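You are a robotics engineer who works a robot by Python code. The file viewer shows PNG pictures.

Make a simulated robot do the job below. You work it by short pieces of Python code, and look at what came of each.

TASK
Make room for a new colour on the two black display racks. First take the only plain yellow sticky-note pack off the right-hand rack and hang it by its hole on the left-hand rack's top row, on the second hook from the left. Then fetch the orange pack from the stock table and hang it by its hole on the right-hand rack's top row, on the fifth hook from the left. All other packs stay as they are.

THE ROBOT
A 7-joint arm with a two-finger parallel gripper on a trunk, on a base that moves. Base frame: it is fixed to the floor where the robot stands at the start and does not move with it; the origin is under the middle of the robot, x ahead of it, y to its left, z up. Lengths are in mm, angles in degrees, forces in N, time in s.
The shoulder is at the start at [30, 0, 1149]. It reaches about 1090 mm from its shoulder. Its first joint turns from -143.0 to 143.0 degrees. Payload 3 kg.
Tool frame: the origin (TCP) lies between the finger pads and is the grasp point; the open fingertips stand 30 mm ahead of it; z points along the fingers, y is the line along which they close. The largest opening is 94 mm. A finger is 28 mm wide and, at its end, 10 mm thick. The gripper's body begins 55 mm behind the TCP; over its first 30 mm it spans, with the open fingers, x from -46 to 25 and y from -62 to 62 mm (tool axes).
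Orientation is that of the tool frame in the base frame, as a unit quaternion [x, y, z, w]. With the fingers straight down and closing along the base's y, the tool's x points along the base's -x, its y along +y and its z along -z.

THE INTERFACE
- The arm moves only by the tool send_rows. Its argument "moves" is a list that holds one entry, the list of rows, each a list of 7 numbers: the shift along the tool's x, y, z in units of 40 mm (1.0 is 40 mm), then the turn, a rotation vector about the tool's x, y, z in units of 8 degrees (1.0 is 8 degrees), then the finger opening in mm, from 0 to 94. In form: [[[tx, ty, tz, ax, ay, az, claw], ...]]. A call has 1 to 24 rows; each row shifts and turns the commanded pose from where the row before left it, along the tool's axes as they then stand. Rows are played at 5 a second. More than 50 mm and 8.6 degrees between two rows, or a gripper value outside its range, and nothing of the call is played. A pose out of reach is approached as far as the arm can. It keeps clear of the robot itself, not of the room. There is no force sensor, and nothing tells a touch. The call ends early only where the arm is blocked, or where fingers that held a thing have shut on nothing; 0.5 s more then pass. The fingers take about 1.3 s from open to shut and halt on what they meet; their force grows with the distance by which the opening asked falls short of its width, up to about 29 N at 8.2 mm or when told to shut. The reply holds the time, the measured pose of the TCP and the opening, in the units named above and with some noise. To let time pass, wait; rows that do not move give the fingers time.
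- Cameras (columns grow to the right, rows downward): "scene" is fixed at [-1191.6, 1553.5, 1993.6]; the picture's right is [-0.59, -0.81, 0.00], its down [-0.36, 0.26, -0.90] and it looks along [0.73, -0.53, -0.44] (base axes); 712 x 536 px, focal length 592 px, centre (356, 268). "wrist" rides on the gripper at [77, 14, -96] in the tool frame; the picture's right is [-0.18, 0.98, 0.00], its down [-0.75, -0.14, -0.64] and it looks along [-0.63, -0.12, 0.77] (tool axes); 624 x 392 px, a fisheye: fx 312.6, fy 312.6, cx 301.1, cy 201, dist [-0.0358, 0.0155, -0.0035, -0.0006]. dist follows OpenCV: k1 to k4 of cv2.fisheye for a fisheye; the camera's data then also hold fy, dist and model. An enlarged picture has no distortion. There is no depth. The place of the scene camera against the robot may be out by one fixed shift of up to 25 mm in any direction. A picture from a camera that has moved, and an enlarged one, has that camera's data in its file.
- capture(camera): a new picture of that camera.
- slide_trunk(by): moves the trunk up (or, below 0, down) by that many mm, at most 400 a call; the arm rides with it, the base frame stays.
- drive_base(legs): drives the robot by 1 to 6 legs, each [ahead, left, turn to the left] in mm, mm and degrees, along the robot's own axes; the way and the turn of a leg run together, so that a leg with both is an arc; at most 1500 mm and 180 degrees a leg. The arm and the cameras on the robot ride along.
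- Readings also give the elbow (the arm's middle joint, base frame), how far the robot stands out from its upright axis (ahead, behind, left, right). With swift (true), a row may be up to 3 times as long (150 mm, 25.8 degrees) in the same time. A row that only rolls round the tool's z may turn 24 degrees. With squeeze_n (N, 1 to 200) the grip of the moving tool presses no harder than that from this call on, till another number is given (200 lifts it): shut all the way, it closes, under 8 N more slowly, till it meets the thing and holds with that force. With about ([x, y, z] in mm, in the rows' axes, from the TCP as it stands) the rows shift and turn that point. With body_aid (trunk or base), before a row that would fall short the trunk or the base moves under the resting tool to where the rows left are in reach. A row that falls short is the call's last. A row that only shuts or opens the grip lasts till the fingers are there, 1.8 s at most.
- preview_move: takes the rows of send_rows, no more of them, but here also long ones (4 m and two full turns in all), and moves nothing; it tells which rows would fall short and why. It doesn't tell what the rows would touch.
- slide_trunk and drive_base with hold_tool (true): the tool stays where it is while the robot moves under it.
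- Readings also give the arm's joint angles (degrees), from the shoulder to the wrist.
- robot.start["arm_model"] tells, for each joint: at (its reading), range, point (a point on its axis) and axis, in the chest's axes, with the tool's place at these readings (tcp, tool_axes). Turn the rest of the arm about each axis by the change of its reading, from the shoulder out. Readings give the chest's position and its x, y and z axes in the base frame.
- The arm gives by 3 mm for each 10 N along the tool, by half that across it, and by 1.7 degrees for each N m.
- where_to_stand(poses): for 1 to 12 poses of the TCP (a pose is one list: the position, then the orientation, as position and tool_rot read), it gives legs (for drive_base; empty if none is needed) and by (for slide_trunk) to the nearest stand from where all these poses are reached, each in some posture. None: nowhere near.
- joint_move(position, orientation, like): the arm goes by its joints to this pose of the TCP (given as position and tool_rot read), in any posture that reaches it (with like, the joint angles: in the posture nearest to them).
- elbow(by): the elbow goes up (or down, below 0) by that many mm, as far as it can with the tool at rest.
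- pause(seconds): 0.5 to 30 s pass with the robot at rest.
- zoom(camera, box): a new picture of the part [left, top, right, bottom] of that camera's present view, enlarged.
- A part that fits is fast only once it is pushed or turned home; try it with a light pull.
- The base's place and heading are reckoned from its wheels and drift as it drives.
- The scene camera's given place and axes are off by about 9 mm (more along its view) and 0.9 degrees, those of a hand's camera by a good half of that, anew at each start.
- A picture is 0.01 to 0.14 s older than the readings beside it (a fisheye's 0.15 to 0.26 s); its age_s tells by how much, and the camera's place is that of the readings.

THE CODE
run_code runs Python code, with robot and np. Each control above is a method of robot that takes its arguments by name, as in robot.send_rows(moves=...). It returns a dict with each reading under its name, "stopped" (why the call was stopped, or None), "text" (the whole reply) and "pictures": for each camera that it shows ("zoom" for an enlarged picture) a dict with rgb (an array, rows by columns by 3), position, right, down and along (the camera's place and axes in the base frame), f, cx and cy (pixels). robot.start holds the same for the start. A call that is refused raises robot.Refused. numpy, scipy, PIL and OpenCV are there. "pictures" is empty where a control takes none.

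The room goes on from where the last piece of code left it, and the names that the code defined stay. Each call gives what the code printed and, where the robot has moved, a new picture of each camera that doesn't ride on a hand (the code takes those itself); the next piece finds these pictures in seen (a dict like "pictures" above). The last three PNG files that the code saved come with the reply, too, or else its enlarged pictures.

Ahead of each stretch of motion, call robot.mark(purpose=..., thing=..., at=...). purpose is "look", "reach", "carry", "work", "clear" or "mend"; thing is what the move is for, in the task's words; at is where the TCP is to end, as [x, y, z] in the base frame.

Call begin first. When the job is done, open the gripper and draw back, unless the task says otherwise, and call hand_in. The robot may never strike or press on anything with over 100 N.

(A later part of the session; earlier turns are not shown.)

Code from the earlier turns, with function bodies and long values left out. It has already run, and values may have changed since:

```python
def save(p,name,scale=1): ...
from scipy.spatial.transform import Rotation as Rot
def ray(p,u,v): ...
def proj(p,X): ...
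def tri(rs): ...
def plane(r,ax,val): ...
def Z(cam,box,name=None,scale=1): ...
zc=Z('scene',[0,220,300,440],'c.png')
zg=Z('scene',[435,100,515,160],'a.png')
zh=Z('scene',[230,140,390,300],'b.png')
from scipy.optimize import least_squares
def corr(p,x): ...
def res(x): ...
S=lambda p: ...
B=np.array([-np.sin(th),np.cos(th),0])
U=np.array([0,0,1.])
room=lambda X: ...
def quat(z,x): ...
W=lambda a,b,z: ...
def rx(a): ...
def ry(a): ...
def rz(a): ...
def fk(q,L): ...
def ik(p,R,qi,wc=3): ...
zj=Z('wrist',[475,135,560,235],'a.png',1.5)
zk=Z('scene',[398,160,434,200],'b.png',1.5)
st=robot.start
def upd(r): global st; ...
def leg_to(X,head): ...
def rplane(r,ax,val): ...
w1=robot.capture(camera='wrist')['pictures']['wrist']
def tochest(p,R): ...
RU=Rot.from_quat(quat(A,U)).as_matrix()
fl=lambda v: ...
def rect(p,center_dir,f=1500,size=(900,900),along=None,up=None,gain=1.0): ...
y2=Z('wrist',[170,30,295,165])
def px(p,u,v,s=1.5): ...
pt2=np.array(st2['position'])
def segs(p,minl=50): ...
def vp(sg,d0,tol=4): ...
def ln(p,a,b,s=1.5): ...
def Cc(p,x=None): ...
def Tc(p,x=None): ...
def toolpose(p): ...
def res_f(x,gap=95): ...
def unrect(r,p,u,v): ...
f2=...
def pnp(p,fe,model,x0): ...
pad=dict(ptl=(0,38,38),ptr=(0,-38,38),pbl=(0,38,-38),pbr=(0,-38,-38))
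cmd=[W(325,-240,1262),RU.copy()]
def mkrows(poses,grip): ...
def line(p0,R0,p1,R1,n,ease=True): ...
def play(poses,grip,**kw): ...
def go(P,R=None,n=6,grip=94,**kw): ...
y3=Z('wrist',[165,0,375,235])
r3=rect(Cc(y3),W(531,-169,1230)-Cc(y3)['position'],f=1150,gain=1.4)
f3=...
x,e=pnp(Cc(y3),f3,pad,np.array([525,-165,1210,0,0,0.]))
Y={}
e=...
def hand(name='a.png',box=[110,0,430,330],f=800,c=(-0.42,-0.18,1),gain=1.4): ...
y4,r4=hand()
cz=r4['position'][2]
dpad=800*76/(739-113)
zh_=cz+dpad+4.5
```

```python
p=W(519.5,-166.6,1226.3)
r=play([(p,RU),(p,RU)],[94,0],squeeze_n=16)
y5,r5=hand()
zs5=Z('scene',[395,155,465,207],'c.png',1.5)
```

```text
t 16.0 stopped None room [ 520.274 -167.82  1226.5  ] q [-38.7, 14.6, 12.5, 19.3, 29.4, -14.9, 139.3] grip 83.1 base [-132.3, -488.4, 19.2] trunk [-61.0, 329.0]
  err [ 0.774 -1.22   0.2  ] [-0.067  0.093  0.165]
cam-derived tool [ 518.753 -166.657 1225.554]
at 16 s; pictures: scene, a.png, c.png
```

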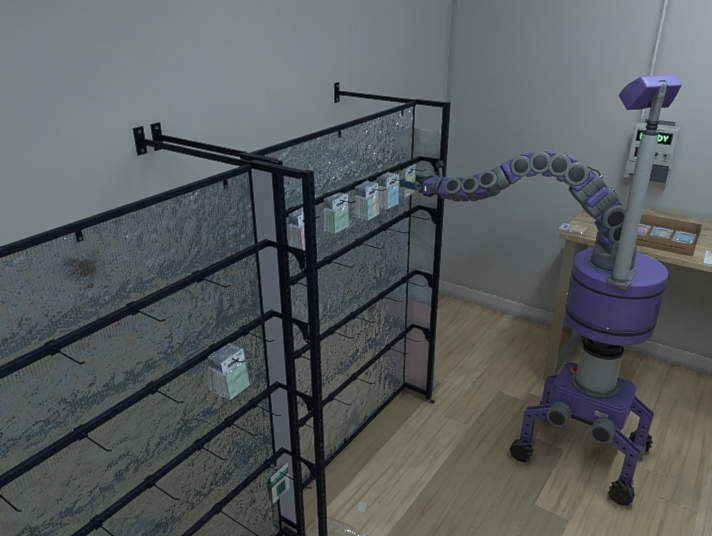

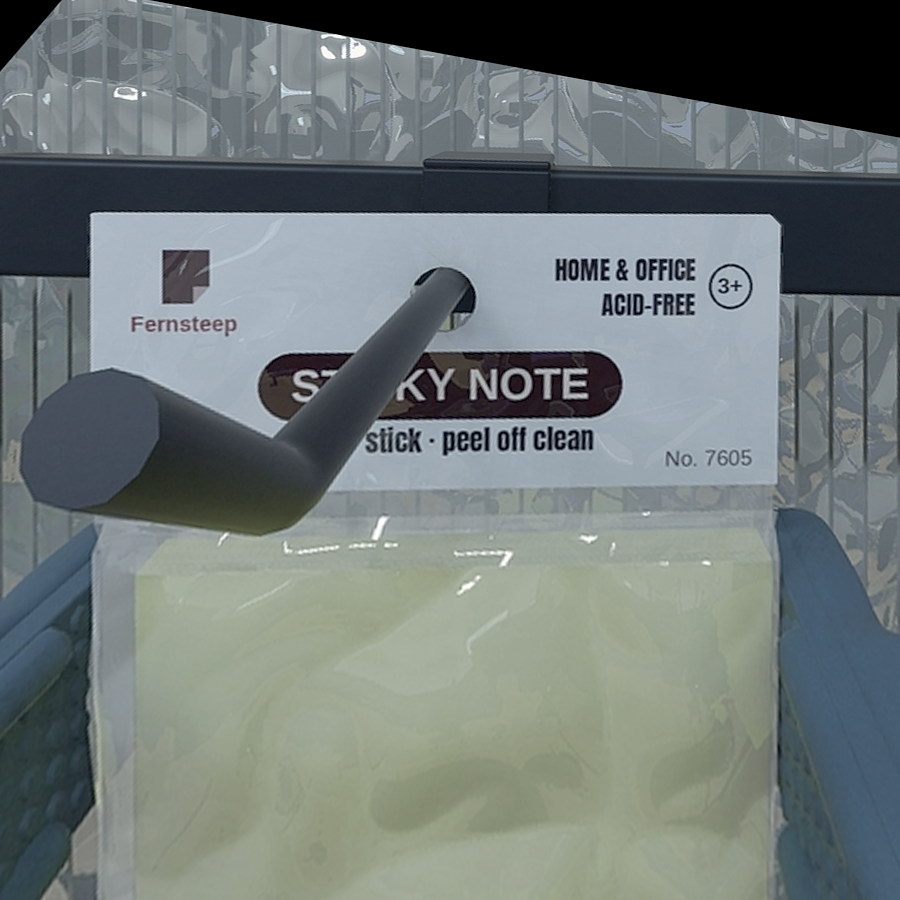

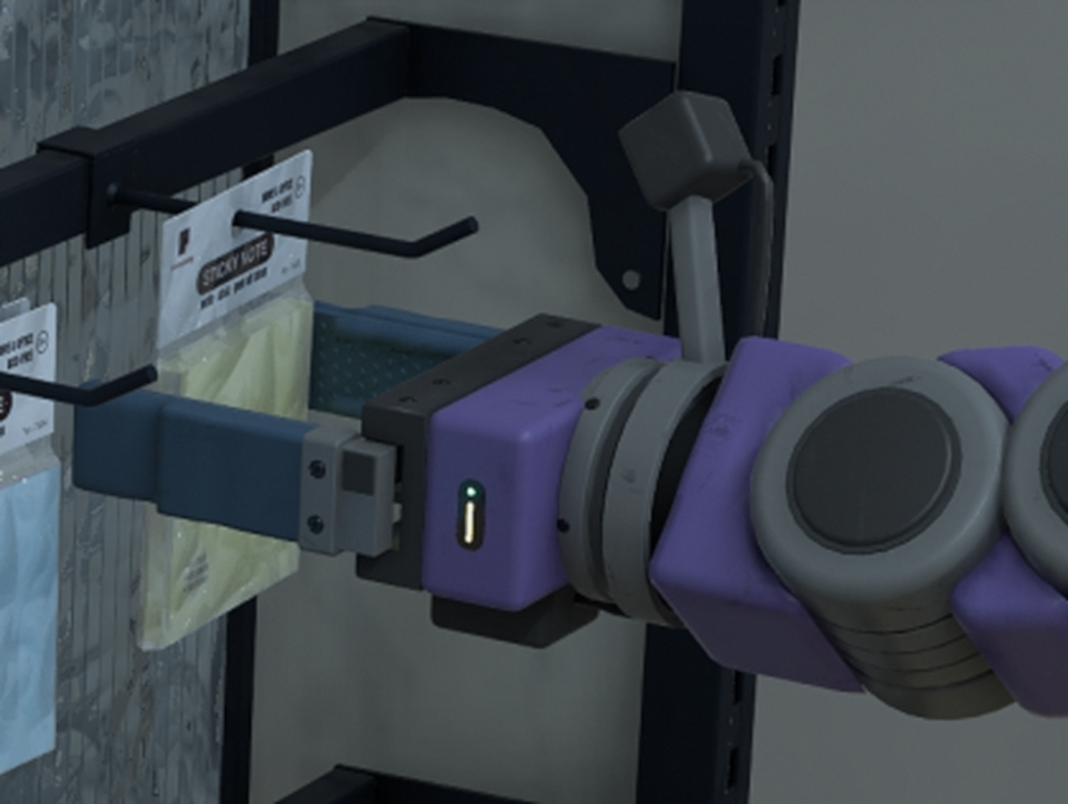

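```python
def unT(r,p,u,v):
    o,d=ray(r,u,v);return proj(Tc(p),o+d*100)
f4={k:unT(r4,y4,*a) for k,a in dict(tl=(78,202),tr=(760,222),hbr=(749,486),hole=(425,297),ptl=(113,560),ptr=(739,562),plus=(708,292),tip=(50,425),bend=(236,475),clipL=(410,156),clipR=(535,159)).items()}
f3.update({k:unrect(r3,Cc(y3),*a) for k,a in dict(clipL=(407,55),clipR=(520,58)).items()})
sc15=lambda a:(np.array(a)+.5)/1.5-.5
fj={k:sc15(a) for k,a in dict(tip=(426,200),bend=(372,277),hole=(371,577),tl=(834,503),hbl=(637,347),pbl=(237,78),ptl=(531,315),base=(381,760)).items()}
fk_={k:sc15(a) for k,a in dict(tip=(734,188),bend=(654,222),tl=(329,179),tr=(524,94),hbl=(321,347),hbr=(512,259),base=(262,149),pbl=(322,741),pbr=(497,651),plus=(507,144)).items()}
views=[(Cc(y2),f2,1.0,0.15,0.7),(Cc(y3),f3,1.0,0.15,0.7),(Cc(y4),f4,1.0,0.15,0.7),(Cc(zj),fj,20,1.0,1.0),(S(zk),fk_,20,0.7,1.2)]
names=sorted({k for v in views for k in v[1]});init=dict(Y);init.update(clipL=(575,-155,1292),clipR=(575,-178,1292),base=(575,-167,1275))
def pert(p,x):
    q=dict(p);R=Rot.from_rotvec(np.radians(x[3:])).as_matrix()
    for k in('right','down','along'): q[k]=R@np.array(p[k])
    q['position']=np.array(p['position'])+x[:3];return q
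def rb(x):
    X={k:x[3*i:3*i+3] for i,k in enumerate(names)};o=3*len(names);r=[]
    for j,(p,fe,sp,sr,sx) in enumerate(views):
        d=x[o+6*j:o+6*j+6];q=pert(p,d);r+=list(d[:3]/sp)+list(d[3:]/sr)
        for k in fe: r+=list((proj(q,W(*X[k]))-fe[k])/sx/(3 if k in('bend','base') else 1))
    for a,b in [('ptl','ptr'),('pbl','pbr'),('ptl','pbl'),('ptr','pbr')]: r.append((np.linalg.norm(X[a]-X[b])-76)/0.2)
    return r
s=least_squares(rb,np.r_[np.concatenate([init[k] for k in names]),np.zeros(30)],loss='soft_l1')
G={k:s.x[3*i:3*i+3] for i,k in enumerate(names)}
for k in G: print(k,G[k],G[k]-G['hole'])
print(s.x[-30:].reshape(5,6),np.abs(s.fun).max())
```

```text
base [ 571.941 -167.438 1275.043] [38.001  0.507  1.449]
bend [ 480.437 -168.441 1275.536] [-53.503  -0.496   1.942]
clipL [ 573.959 -156.885 1289.126] [40.018 11.06  15.532]
clipR [ 582.982 -178.202 1288.074] [ 49.042 -10.257  14.48 ]
dot [ 530.138 -138.105 1183.021] [ -3.802  29.84  -90.573]
hbl [ 531.923 -124.73  1251.498] [ -2.017  43.215 -22.096]
hbr [ 536.335 -209.211 1248.477] [  2.395 -41.266 -25.116]
hole [ 533.94  -167.945 1273.594] [0. 0. 0.]
pbl [ 529.629 -129.169 1167.547] [  -4.311   38.776 -106.046]
pbr [ 533.288 -205.163 1164.942] [  -0.653  -37.218 -108.652]
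plus [ 535.457 -203.806 1273.925] [  1.517 -35.861   0.331]
ptl [ 528.412 -131.868 1243.538] [ -5.528  36.077 -30.055]
ptr [ 533.077 -207.61  1240.823] [ -0.863 -39.665 -32.771]
tip [ 463.216 -168.835 1285.264] [-70.724  -0.89   11.671]
tl [ 531.608 -125.821 1285.797] [-2.332 42.124 12.203]
tr [ 535.873 -210.526 1282.837] [  1.933 -42.581   9.243]
[[ -0.009   0.718  -0.947  -0.02    0.029   0.086]
 [  0.138  -0.184   0.05    0.047   0.02   -0.107]
 [ -0.089  -0.485   0.888  -0.004   0.037   0.011]
 [ -1.831   5.659   2.709  -0.123  -0.118   0.599]
 [-18.636   8.994 -17.446  -0.438  -0.187   0.329]] 2.840524851343308
at 16 s; pictures: none, as the robot has not moved
```

```python
robot.mark(purpose='carry',thing='plain yellow sticky-note pack',at=fl(W(435,1570,1228)))
c0=room(cmd[0])
D=[(-2,0,1.2),(-10,-0.1,1.6),(-22,-0.2,1.7),(-35,-0.3,1.7),(-46,-0.4,1.7),(-53,-0.5,1.9),(-58,-0.6,4.6),(-63,-0.7,7.5),(-68,-0.8,10.4),(-72,-0.8,12.2),(-76,-0.8,12.8)]
r=play([(W(*(c0+d)),RU) for d in D],0)
y6,r6=hand()
zs6=Z('scene',[395,155,465,207],'c.png',1.5)
```

```text
t 18.6 stopped None room [ 443.815 -166.827 1237.4  ] q [-38.3, 10.5, 11.2, 24.9, 30.7, -18.8, 140.9] grip 83.0 base [-132.3, -488.4, 19.2] trunk [-61.0, 329.0]
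  err [ 0.315  0.573 -1.7  ] [-0.12   0.266  0.245]
cam-derived tool [ 442.244 -165.237 1237.704]
at 19 s; pictures: scene, a.png, c.png
```

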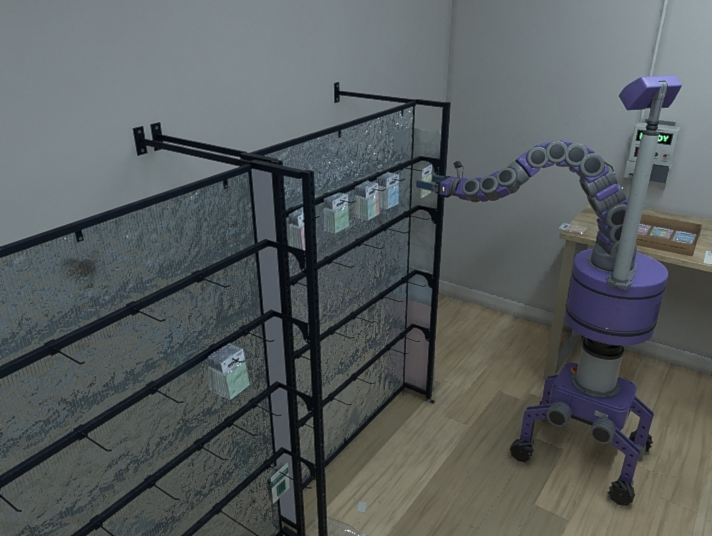

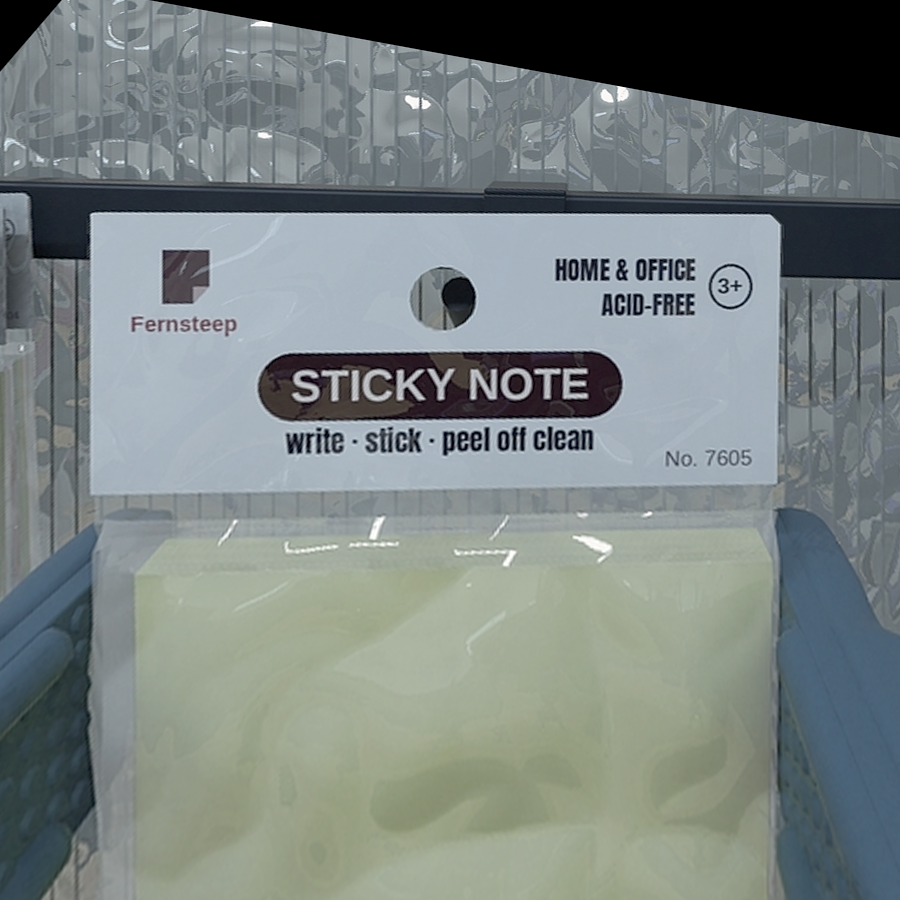

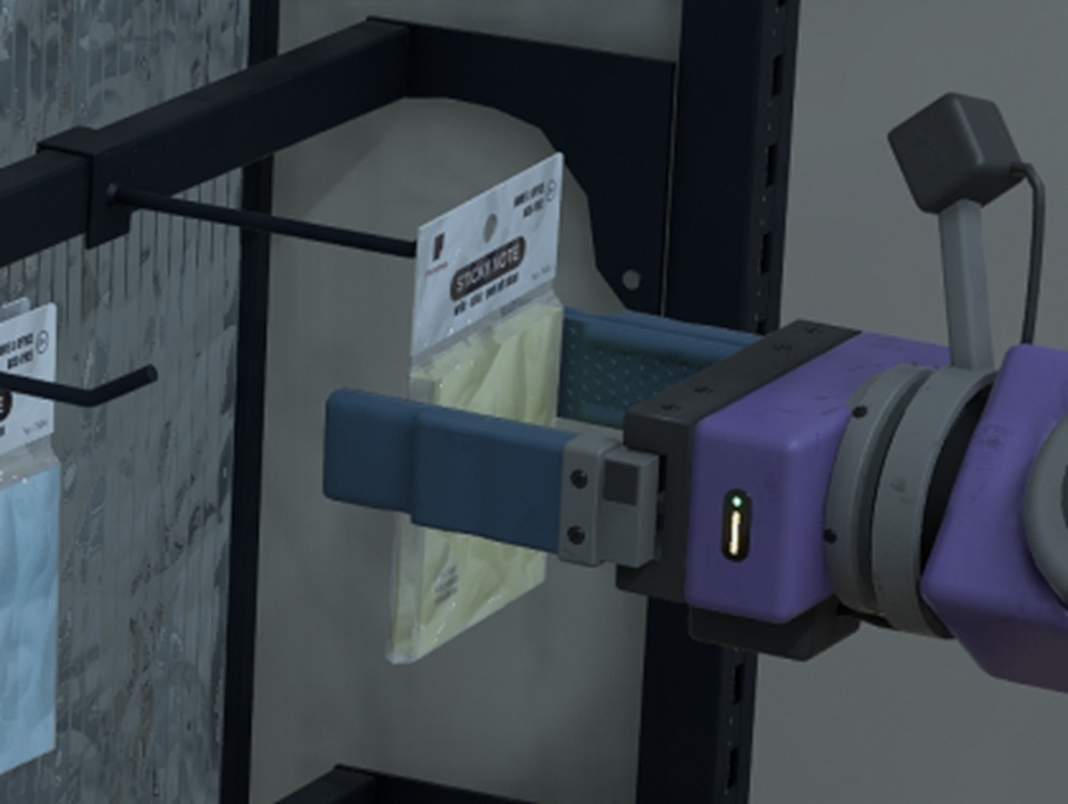

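```python
r=go((335,-167,1228),n=5,grip=0)
w7=robot.capture(camera='wrist')['pictures']['wrist'];save(w7,'b.png',2)
y7=Z('wrist',[235,0,335,70]);t7=rect(Tc(y7),np.array([-0.12,-0.1,1]),f=2400,along=np.array([0,0,1.]),up=np.array([1.,0,0]),gain=1.8);save(t7,'a.png')
g7=Z('wrist',[0,200,130,392],'c.png')
for a,b in [(0,700),(0,1200),(-300,1200),(-300,1600),(0,1600)]: print(proj(Cc(w7),W(a,b,0)),proj(Cc(g7),W(a,b,0)))
```

```text
t 20.0 stopped None room [ 332.977 -166.595 1227.9  ] q [-42.0, 6.2, 12.2, 31.6, 32.5, -24.8, 143.1] grip 83.0 base [-132.3, -488.4, 19.2] trunk [-61.0, 329.0]
  err [-2.023  0.405 -0.1  ] [-0.04   0.253  0.165]
[151.596 492.614] [375.954 482.004]
[ 77.004 461.129] [219.08 469.47]
[ 71.428 506.808] [ 61.798 747.741]
[ 30.219 478.093] [-74.759 714.446]
[ 36.767 437.812] [109.588 460.721]
at 20 s; pictures: scene, b.png, a.png, c.png
```

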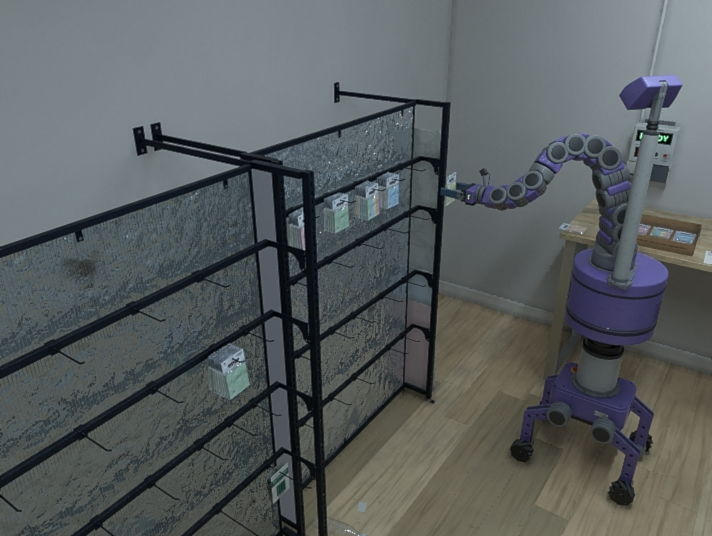

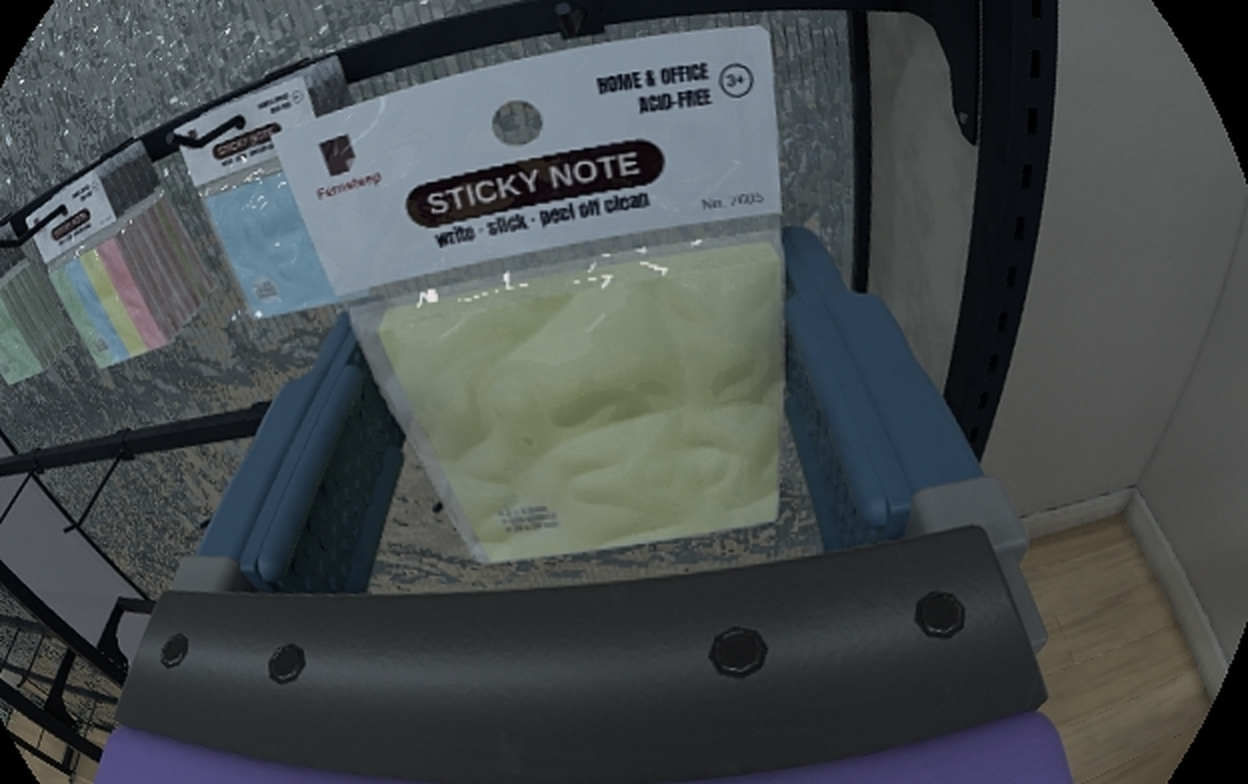

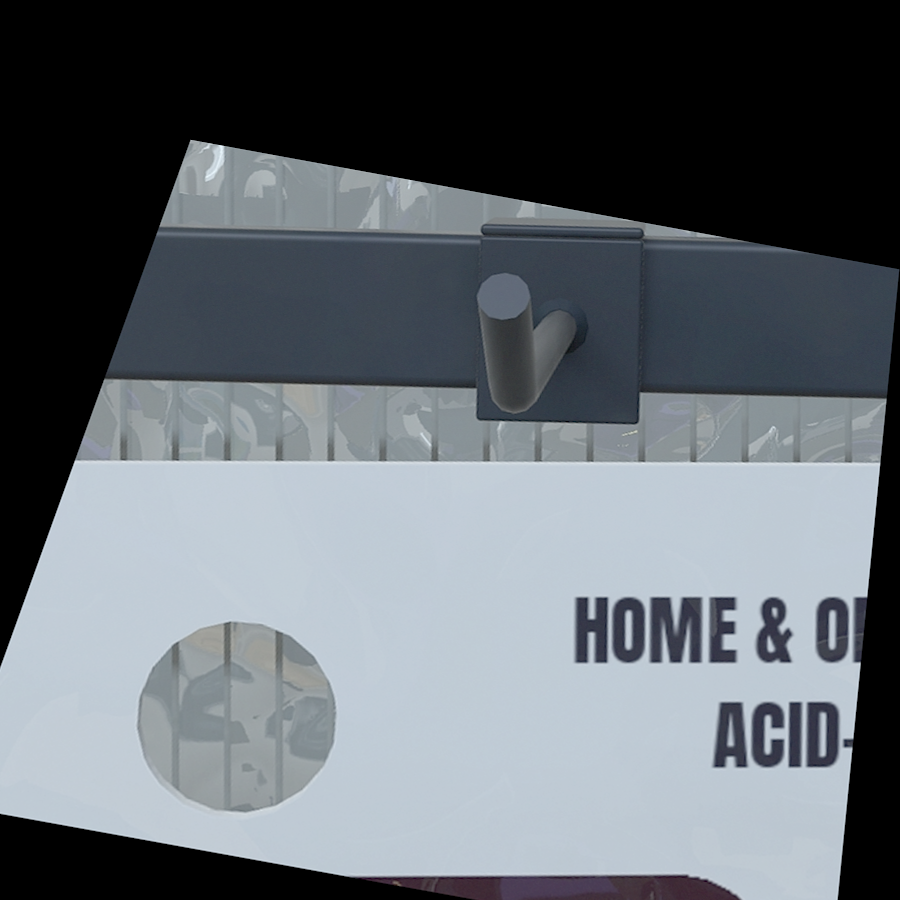

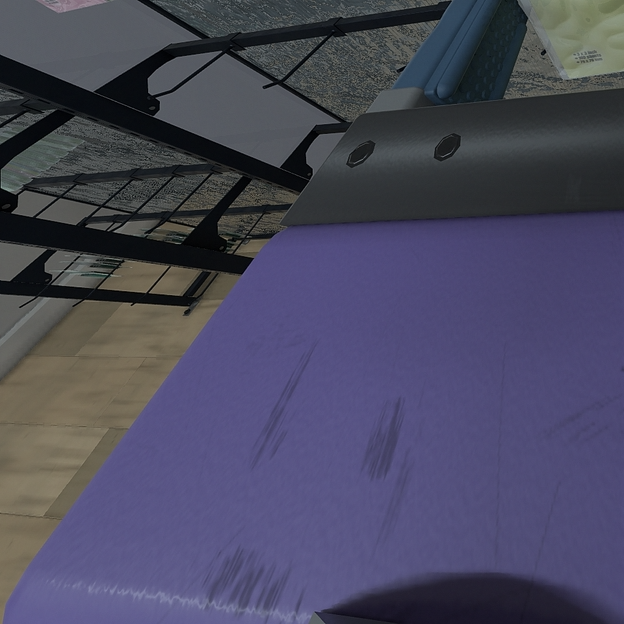

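```python
for k,a in [('left post foot',(188,311)),('wall',(0,378)),('wall2',(60,320))]: print(k,room(plane(ray(Cc(g7),*a),2,0)))
# left rack's right post: top front corner, same height as right rack's post top
print('R post top',rplane(ray(S(zg),112,20),1,-340))
ztop=rplane(ray(S(zg),112,20),1,-340)[2]
print('L rack right post top',room(plane(ray(S(zh),358,108),2,ztop)))
print('L rail end',room(plane(ray(S(zh),215,352),2,1280)))
f7={k:unT(t7,y7,*a) for k,a in dict(tip=(504,296),cbl=(477,420),cbr=(638,424),ctl=(481,225),ctr=(643,229),base=(562,325),bend=(514,388),hole=(237,717)).items()}
print(room(toolpose(y7)[0]))
print('tip',rplane(ray(Cc(y7),*f7['tip']),0,463.2),'bend',rplane(ray(Cc(y7),*f7['bend']),0,480.5))
for k in('cbl','cbr','ctl','ctr','base'): print(k,rplane(ray(Cc(y7),*f7[k]),0,573))
```

```text
left post foot [ 304.907 1743.296    0.   ]
wall [ 138.018 2363.84     0.   ]
wall2 [ 280.852 2352.256    0.   ]
R post top [ 466.813 -340.    1524.49 ]
L rack right post top [ 328.063  705.124 1524.49 ]
L rail end [ 489.442  717.833 1280.   ]
[ 332.199 -166.597 1226.128]
tip [ 463.2   -168.847 1285.008] bend [ 480.5   -168.469 1275.013]
cbl [ 573.    -156.608 1261.588]
cbr [ 573.    -178.498 1261.045]
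ctl [ 573.    -157.158 1288.103]
ctr [ 573.    -179.178 1287.56 ]
base [ 573.    -168.166 1274.508]
at 20 s; pictures: none, as the robot has not moved
```

```python
print('L rack right foot',room(plane(px(Cc(w1),1124,76,2),2,0)),'R rack left foot',room(plane(px(Cc(w1),1113,122,2),2,0)),'R rack right foot',room(plane(px(Cc(w1),741,122,2),2,0)))
print('bottle',room(plane(px(Cc(w1),1090,48,2),2,30)))
def vline(rs):
    M=np.zeros((2,2));b=np.zeros(2)
    for o,d in rs:
        o=room(o)[:2];d=room(d)[:2];d/=np.linalg.norm(d);P=np.eye(2)-np.outer(d,d);M+=P;b+=P@o
    return np.linalg.solve(M,b)
print('post front',vline([ray(Cc(g7),120,257),ray(S(zh),372,200)]),'post back',vline([ray(Cc(g7),120,234),ray(S(zh),332,200)]))
for aa in (430,450,470):
    print(aa,[rplane(ray(S(zc),*a),0,aa) for a in [(475,146),(321,219),(131,314)]],rplane(ray(S(zh),215,352),0,aa))
g8=Z('wrist',[0,215,40,392],'c.png',1.5)
```

```text
L rack right foot [323.907 706.951   0.   ] R rack left foot [454.756 681.607   0.   ] R rack right foot [ 458.846 -350.684    0.   ]
bottle [260.68  544.213  30.   ]
post front [324.978 695.868] post back [351.126 714.207]
430 [array([ 430.   , 1022.381, 1317.483]), array([ 430.   , 1210.05 , 1320.504]), array([ 430.   , 1398.518, 1319.152])] [ 430.     778.506 1317.584]
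450 [array([ 450.   , 1006.578, 1304.836]), array([ 450.   , 1197.795, 1307.913]), array([ 450.   , 1389.827, 1306.536])] [ 450.     758.092 1304.938]
470 [array([ 470.   ,  990.775, 1292.189]), array([ 470.   , 1185.54 , 1295.323]), array([ 470.   , 1381.135, 1293.921])] [ 470.     737.678 1292.293]
at 20 s; pictures: c.png
```

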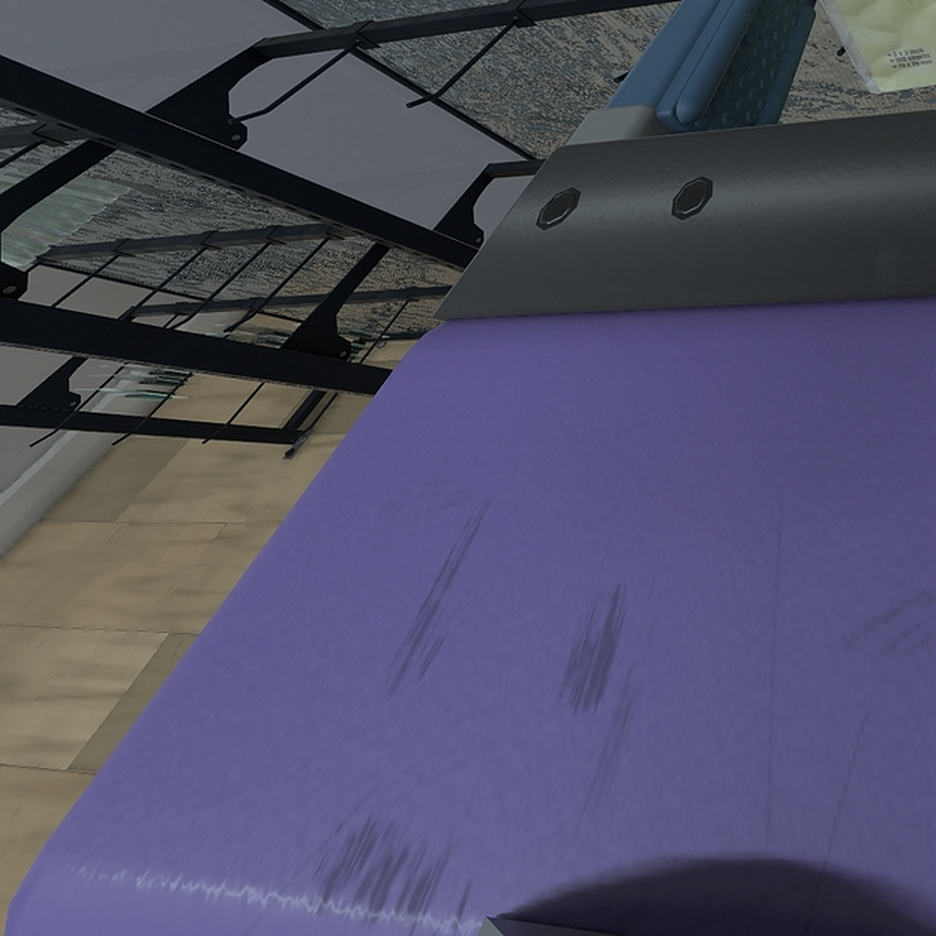

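```python
robot.mark(purpose='carry',thing='plain yellow sticky-note pack',at=fl(W(390,1390,1258)))
def rebase(old,new):
    x0,y0,h0=old['robot x, y, heading'];x1,y1,h1=new['robot x, y, heading'];R=rz(h1-h0)
    cmd[0]=R@(cmd[0]-[x0,y0,0])+[x1,y1,0];cmd[1]=R@cmd[1]
old=st
upd(robot.drive_base(legs=[[-160,650,0],[0,895,0]]));rebase(old,st);print(room(cmd[0]));print(st['text'])
w8=robot.capture(camera='wrist')['pictures']['wrist'];save(w8,'b.png',2)
l8=Z('wrist',[0,0,230,200],'a.png',1.5)
```

```text
t 28.1 stopped None room [ 190.305 1339.431 1228.2  ] q [-41.6, 6.2, 12.2, 31.7, 32.2, -24.8, 143.3] grip 83.0 base [-766.8, 907.1, 17.7] trunk [-61.0, 329.0]
[ 190.476 1342.272 1228.   ]
t: 28.1
position: [-251.5, 1329.3, 1228.2]
tool_rot: [0.701, 0.106, 0.698, -0.105]
gripper_width: 83.0
joint angles: [-41.6, 6.2, 12.2, 31.7, 32.2, -24.8, 143.3]
elbow: [-537.6, 1108.6, 1395.1]
trunk travel left (down, up): [-61.0, 329.0]
robot x, y, heading: [-766.8, 907.1, 17.7]
stands out: [648.0, 297.0, 309.0, 265.0]
chest position: [-765.5, 913.1, 1054.4]
chest axes: [[0.9521, 0.3057, -0.0019], [-0.3057, 0.9521, -0.0023], [0.0011, 0.0027, 1.0]]
at 28 s; pictures: scene, b.png, a.png
```

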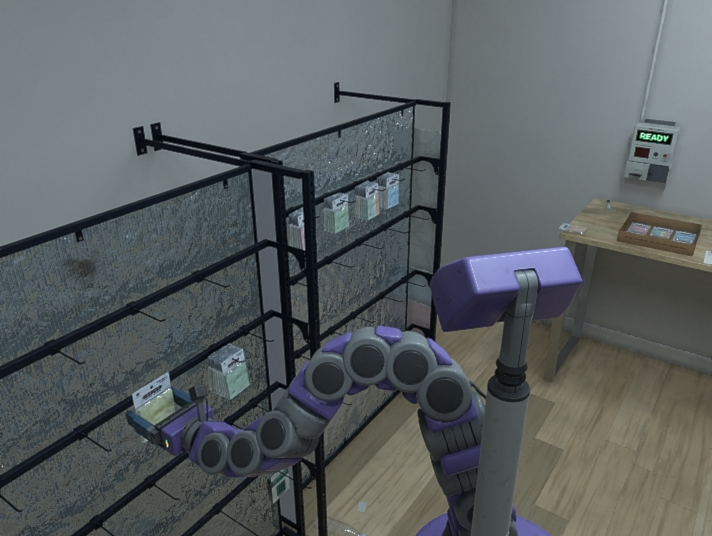

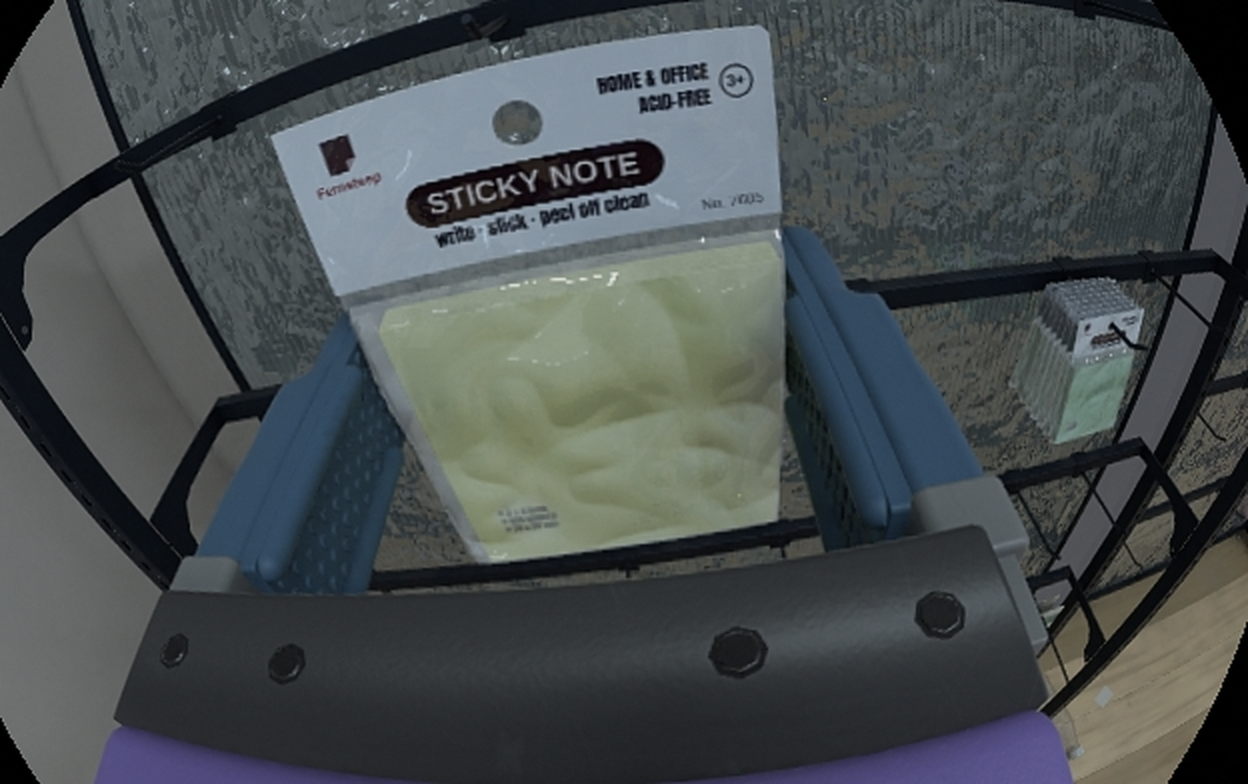

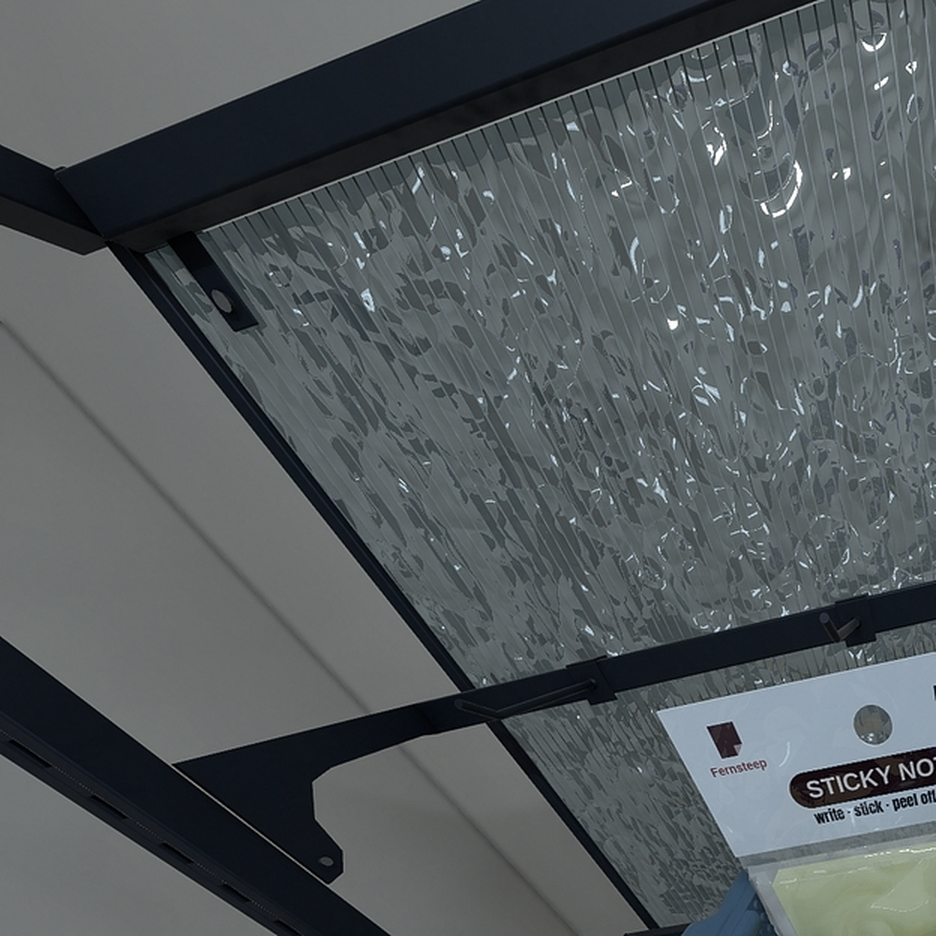

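```python
y8=Z('wrist',[205,0,285,50]);t8=rect(Tc(y8),np.array([-0.06,-0.19,1]),f=4000,along=np.array([0,0,1.]),up=np.array([1.,0,0]),gain=2.0);save(t8,'a.png')
rl8=rect(Cc(l8),W(1,0.6,0),f=800,size=(1300,700),gain=2.0);save(rl8,'b.png')
zs8=Z('scene',[35,325,195,445],'c.png',1.5)
tiles8=[l8,Z('wrist',[400,0,624,200]),Z('wrist',[420,100,624,300]),Z('wrist',[150,0,450,100]),Z('wrist',[170,200,420,330])]
sg=sum([segs(Cc(p),40) for p in tiles8],[])
v,n=vp(sg,U);print('vertical',room(v),n)
for j,p in enumerate(tiles8):
  for n,w_,l in segs(Cc(p),90):
    if abs(n@B)<0.06:
        n=room(n)*np.sign(n[2]);print(j,l.round(),'down slope %.3f  b-slope %.4f'%(n[0]/n[2],-n[1]/n[2]))
```

```text
vertical [-0.002  0.     1.   ] 87
0 [532. 515. 622. 497.] down slope 0.295  b-slope -0.0015
0 [207. 485. 340. 454.] down slope 0.018  b-slope -0.0023
0 [542.   0. 131. 154.] down slope -0.473  b-slope 0.0034
0 [113. 509. 207. 486.] down slope 0.011  b-slope -0.0082
0 [ 38. 114. 319.  -0.] down slope -0.532  b-slope 0.0034
0 [558. 428. 444. 454.] down slope 0.075  b-slope -0.0016
0 [622. 434. 437. 473.] down slope 0.123  b-slope 0.0046
0 [492. 571. 622. 547.] down slope 0.465  b-slope -0.0044
0 [168. 118. 472.   0.] down slope -0.491  b-slope 0.0023
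0 [488.   0. 103. 147.] down slope -0.487  b-slope 0.0034
1 [130. 382.   0. 412.] down slope 0.075  b-slope -0.0024
1 [349. 332. 218. 362.] down slope 0.075  b-slope -0.0025
1 [256. 559. 147. 577.] down slope 0.712  b-slope -0.0078
1 [443. 281. 622. 239.] down slope 0.017  b-slope 0.0013
1 [141. 568. 274. 545.] down slope 0.661  b-slope -0.0062
1 [373. 529. 478. 511.] down slope 0.665  b-slope -0.0099
1 [385. 311. 514. 288.] down slope 0.005  b-slope 0.0447
1 [278. 545. 369. 529.] down slope 0.667  b-slope -0.0121
1 [468. 302. 372. 318.] down slope 0.005  b-slope 0.0540
1 [514. 286. 386. 308.] down slope -0.000  b-slope 0.0462
2 [195. 224.  42. 249.] down slope 0.712  b-slope -0.0076
2 [543. 298. 452. 309.] down slope 1.191  b-slope 0.0123
2 [337. 227. 238. 246.] down slope 0.854  b-slope -0.0457
2 [ 38. 227. 128. 212.] down slope 0.636  b-slope -0.0082
2 [395. 479. 268. 492.] down slope 2.570  b-slope -0.0264
2 [238. 193. 333. 177.] down slope 0.635  b-slope -0.0061
2 [ 30. 237. 221. 204.] down slope 0.662  b-slope -0.0069
2 [224. 204. 323. 187.] down slope 0.669  b-slope -0.0139
2 [224. 590. 133. 593.] down slope 3.934  b-slope 0.1572
2 [355. 182. 503. 156.] down slope 0.667  b-slope -0.0109
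2 [132. 593.   1. 599.] down slope 4.042  b-slope 0.1014
2 [ 32. 595. 209. 586.] down slope 3.953  b-slope 0.1001
2 [604. 516. 421. 533.] down slope 3.454  b-slope -0.0287
2 [558. 597. 426. 607.] down slope 5.549  b-slope -0.0438
3 [350. 425. 175. 458.] down slope 0.379  b-slope -0.0030
3 [165. 418. 293. 393.] down slope 0.296  b-slope -0.0012
3 [343. 197. 439. 174.] down slope 0.020  b-slope 0.0003
3 [536. 196. 357. 237.] down slope 0.075  b-slope -0.0018
3 [204. 272.   0. 319.] down slope 0.075  b-slope -0.0018
3 [461. 251.   0. 349.] down slope 0.124  b-slope 0.0048
3 [459. 460. 230. 501.] down slope 0.498  b-slope -0.0052
3 [440. 174. 539. 151.] down slope 0.020  b-slope -0.0000
3 [ 88. 514. 463. 445.] down slope 0.466  b-slope -0.0046
3 [230. 501. 101. 524.] down slope 0.499  b-slope -0.0026
3 [451. 471. 297. 498.] down slope 0.521  b-slope -0.0055
4 [234. 329. 445. 299.] down slope 1.341  b-slope -0.0271
4 [520. 315. 372. 335.] down slope 1.444  b-slope -0.0144
4 [ 14.  26. 153.  -0.] down slope 0.465  b-slope -0.0060
4 [117. 376. 439. 344.] down slope 1.519  b-slope 0.0388
4 [441. 344. 594. 328.] down slope 1.520  b-slope 0.0292
4 [155.  18.  32.  41.] down slope 0.499  b-slope -0.0051
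4 [258.   0. 164.  17.] down slope 0.499  b-slope -0.0042
4 [368. 323. 519. 303.] down slope 1.393  b-slope -0.0113
4 [198.  24.  81.  45.] down slope 0.521  b-slope -0.0066
at 28 s; pictures: a.png, b.png, c.png
```

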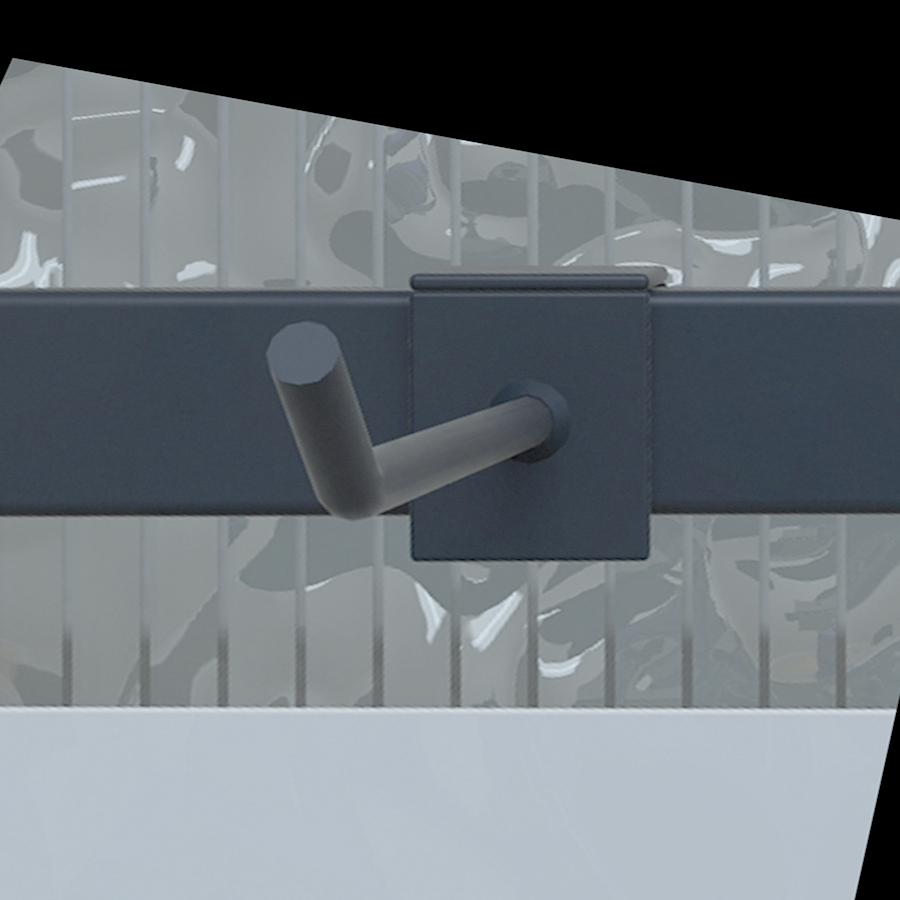

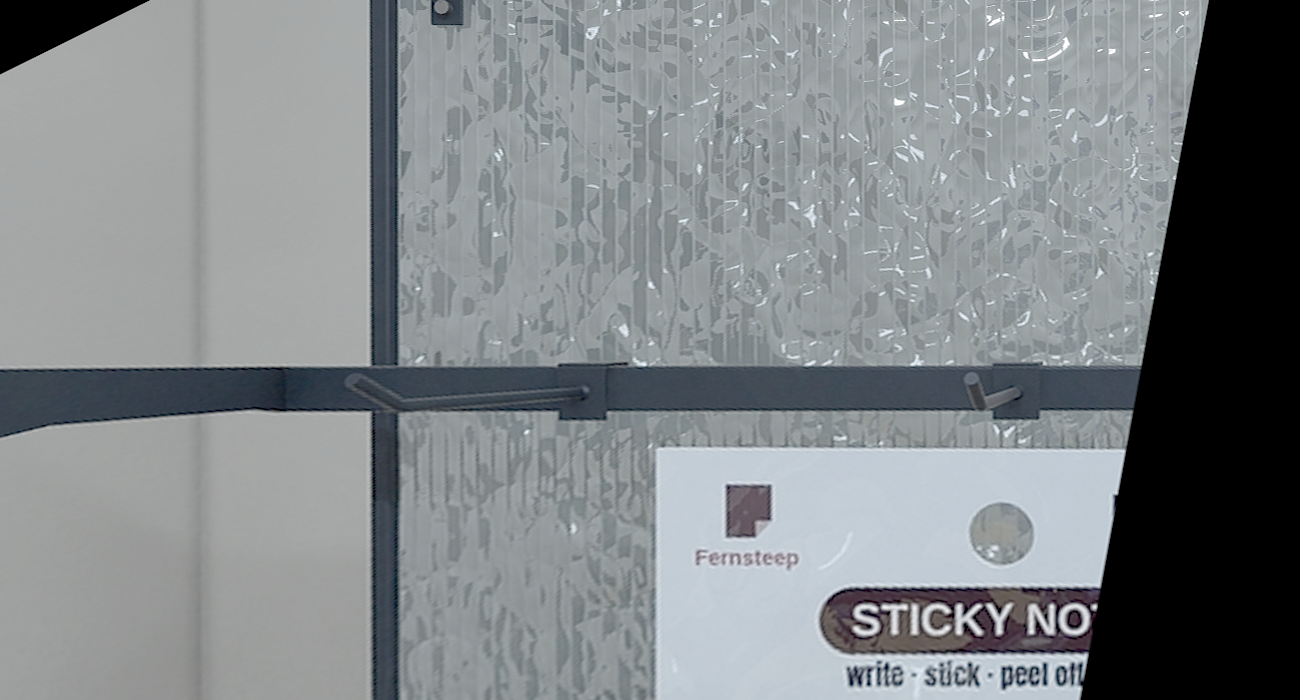

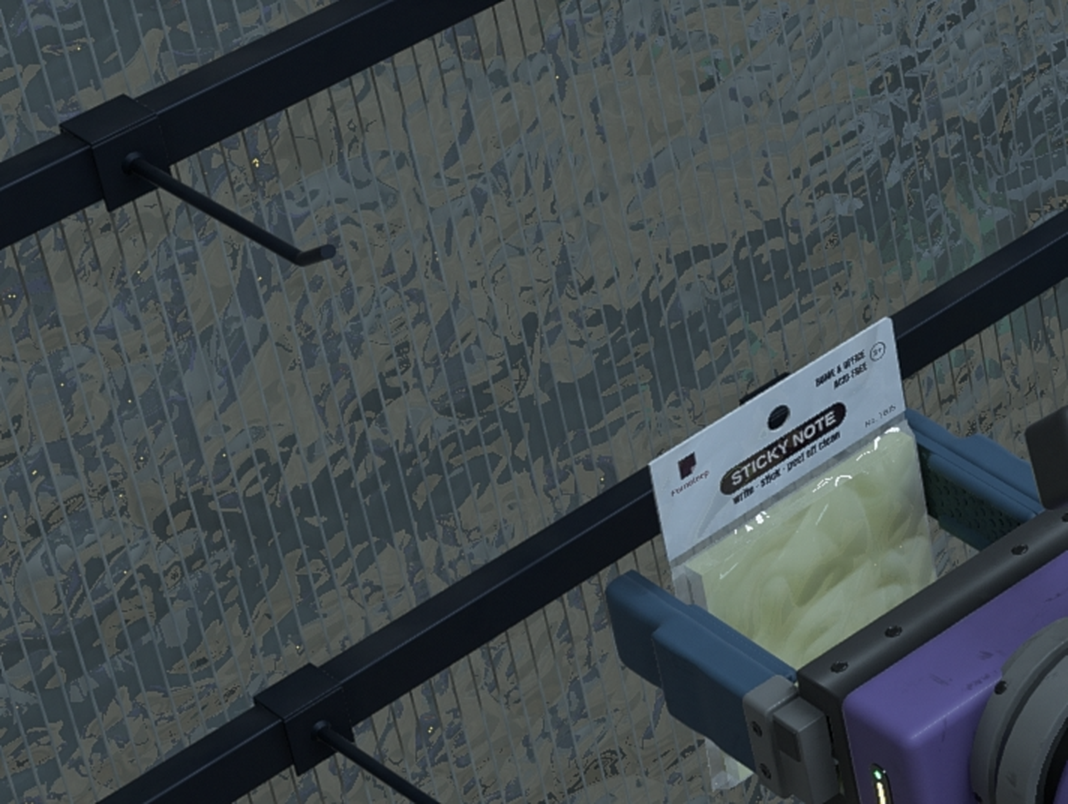

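```python
f8={k:unT(t8,y8,*a) for k,a in dict(tip=(303,353),cbl=(412,560),cbr=(650,560),ctl=(412,274),ctr=(650,274),base=(530,421),bend=(351,485)).items()}
hookm={k:rplane(ray(Cc(y7),*f7[k]),0,aa) for k,aa in dict(tip=463.2,bend=480.5,cbl=573,cbr=573,ctl=573,ctr=573,base=573).items()}
Rh=rz(0.4)@rx(1.4)
hookm={k:Rh.T@(v-hookm['tip']) for k,v in hookm.items()};print(hookm)
x8,e=pnp(Cc(y8),f8,hookm,np.array([365,1370,1287,0,0,0.]));print(x8,e)
zhy=15.0
holeT=plane(ray(Tc(y7),*f7['hole']),2,zhy);print('hole in tool',holeT)
tp,tR=toolpose(y8);print(room(tp),'hole',room(tp+tR@holeT))
s8=S(zs8);o,d=px(s8,779,416);Xh=tp+tR@holeT;off=Xh-(o+d*((Xh-o)@d));print('scene offset',room(off))
s8['position']=s8['position']+off
for k,a in dict(tip=(329,251),bend=(305,258),base=(133,163)).items():
    X,e=tri([px(s8,*a),ray(Cc(y8),*f8[k])]);print(k,room(X),e)
```

```text
{'tip': array([0., 0., 0.]), 'bend': array([17.302,  0.012, -9.999]), 'cbl': array([109.883,  10.897, -23.694]), 'cbr': array([109.73 , -11.   , -23.702]), 'ctl': array([109.879,  10.994,   2.827]), 'ctr': array([109.725, -11.032,   2.822]), 'base': array([109.802,  -0.343, -10.495])}
[ 365.158 1375.082 1289.004    0.017   -0.242    0.46 ] 2.4115306465068898
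hole in tool [48.198  0.093 15.   ]
[ 188.429 1339.629 1226.88 ] hole [ 203.425 1339.181 1275.081]
scene offset [ -9.518  -1.629 -10.21 ]
tip [ 362.592 1374.891 1288.762] [0.4127522423631377, 0.41275224236272073]
bend [ 378.859 1374.683 1279.245] [0.21042972833386406, 0.21042972833354656]
base [ 470.353 1375.584 1278.696] [0.39224062733372944, 0.39224062733382975]
at 28 s; pictures: none, as the robot has not moved
```

```python
Rc=cmd[1].copy();print(room(Rc[:,2]),room(tR[:,2]))
tipL=np.array([364,1375,1289.])
tgt=W(*(tipL+[-11,0,2.5]))-Rc@holeT
tgt[2]+=0.5
r=go(room(tgt),n=8,grip=0)
def sight(name='a.png',c=(-0.231,-0.188,1),box=[222,22,298,98],f=4000):
    p=Z('wrist',box);t=rect(Tc(p),np.array(c),f=f,along=np.array([0,0,1.]),up=np.array([1.,0,0]),gain=2.0);save(t,name)
    print('cam-derived tool',room(toolpose(p)[0]));return p,t
y9,t9=sight()
y9b,r9=hand('b.png')
zs9=Z('scene',[35,310,155,400],'c.png',1.5)
```

```text
[ 1.    -0.026  0.   ] [ 1.    -0.027  0.   ]
t 30.1 stopped None room [ 336.778 1373.125 1242.3  ] q [-43.4, 13.1, 12.3, 20.7, 35.0, -16.7, 134.9] grip 83.0 base [-766.9, 907.3, 17.7] trunk [-61.0, 329.0]
  err [-1.229 -2.361 -1.502] [-0.051  0.174 -0.134]
cam-derived tool [ 336.514 1373.593 1241.717]
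cam-derived tool [ 336.514 1373.593 1241.717]
at 30 s; pictures: scene, a.png, b.png, c.png
```

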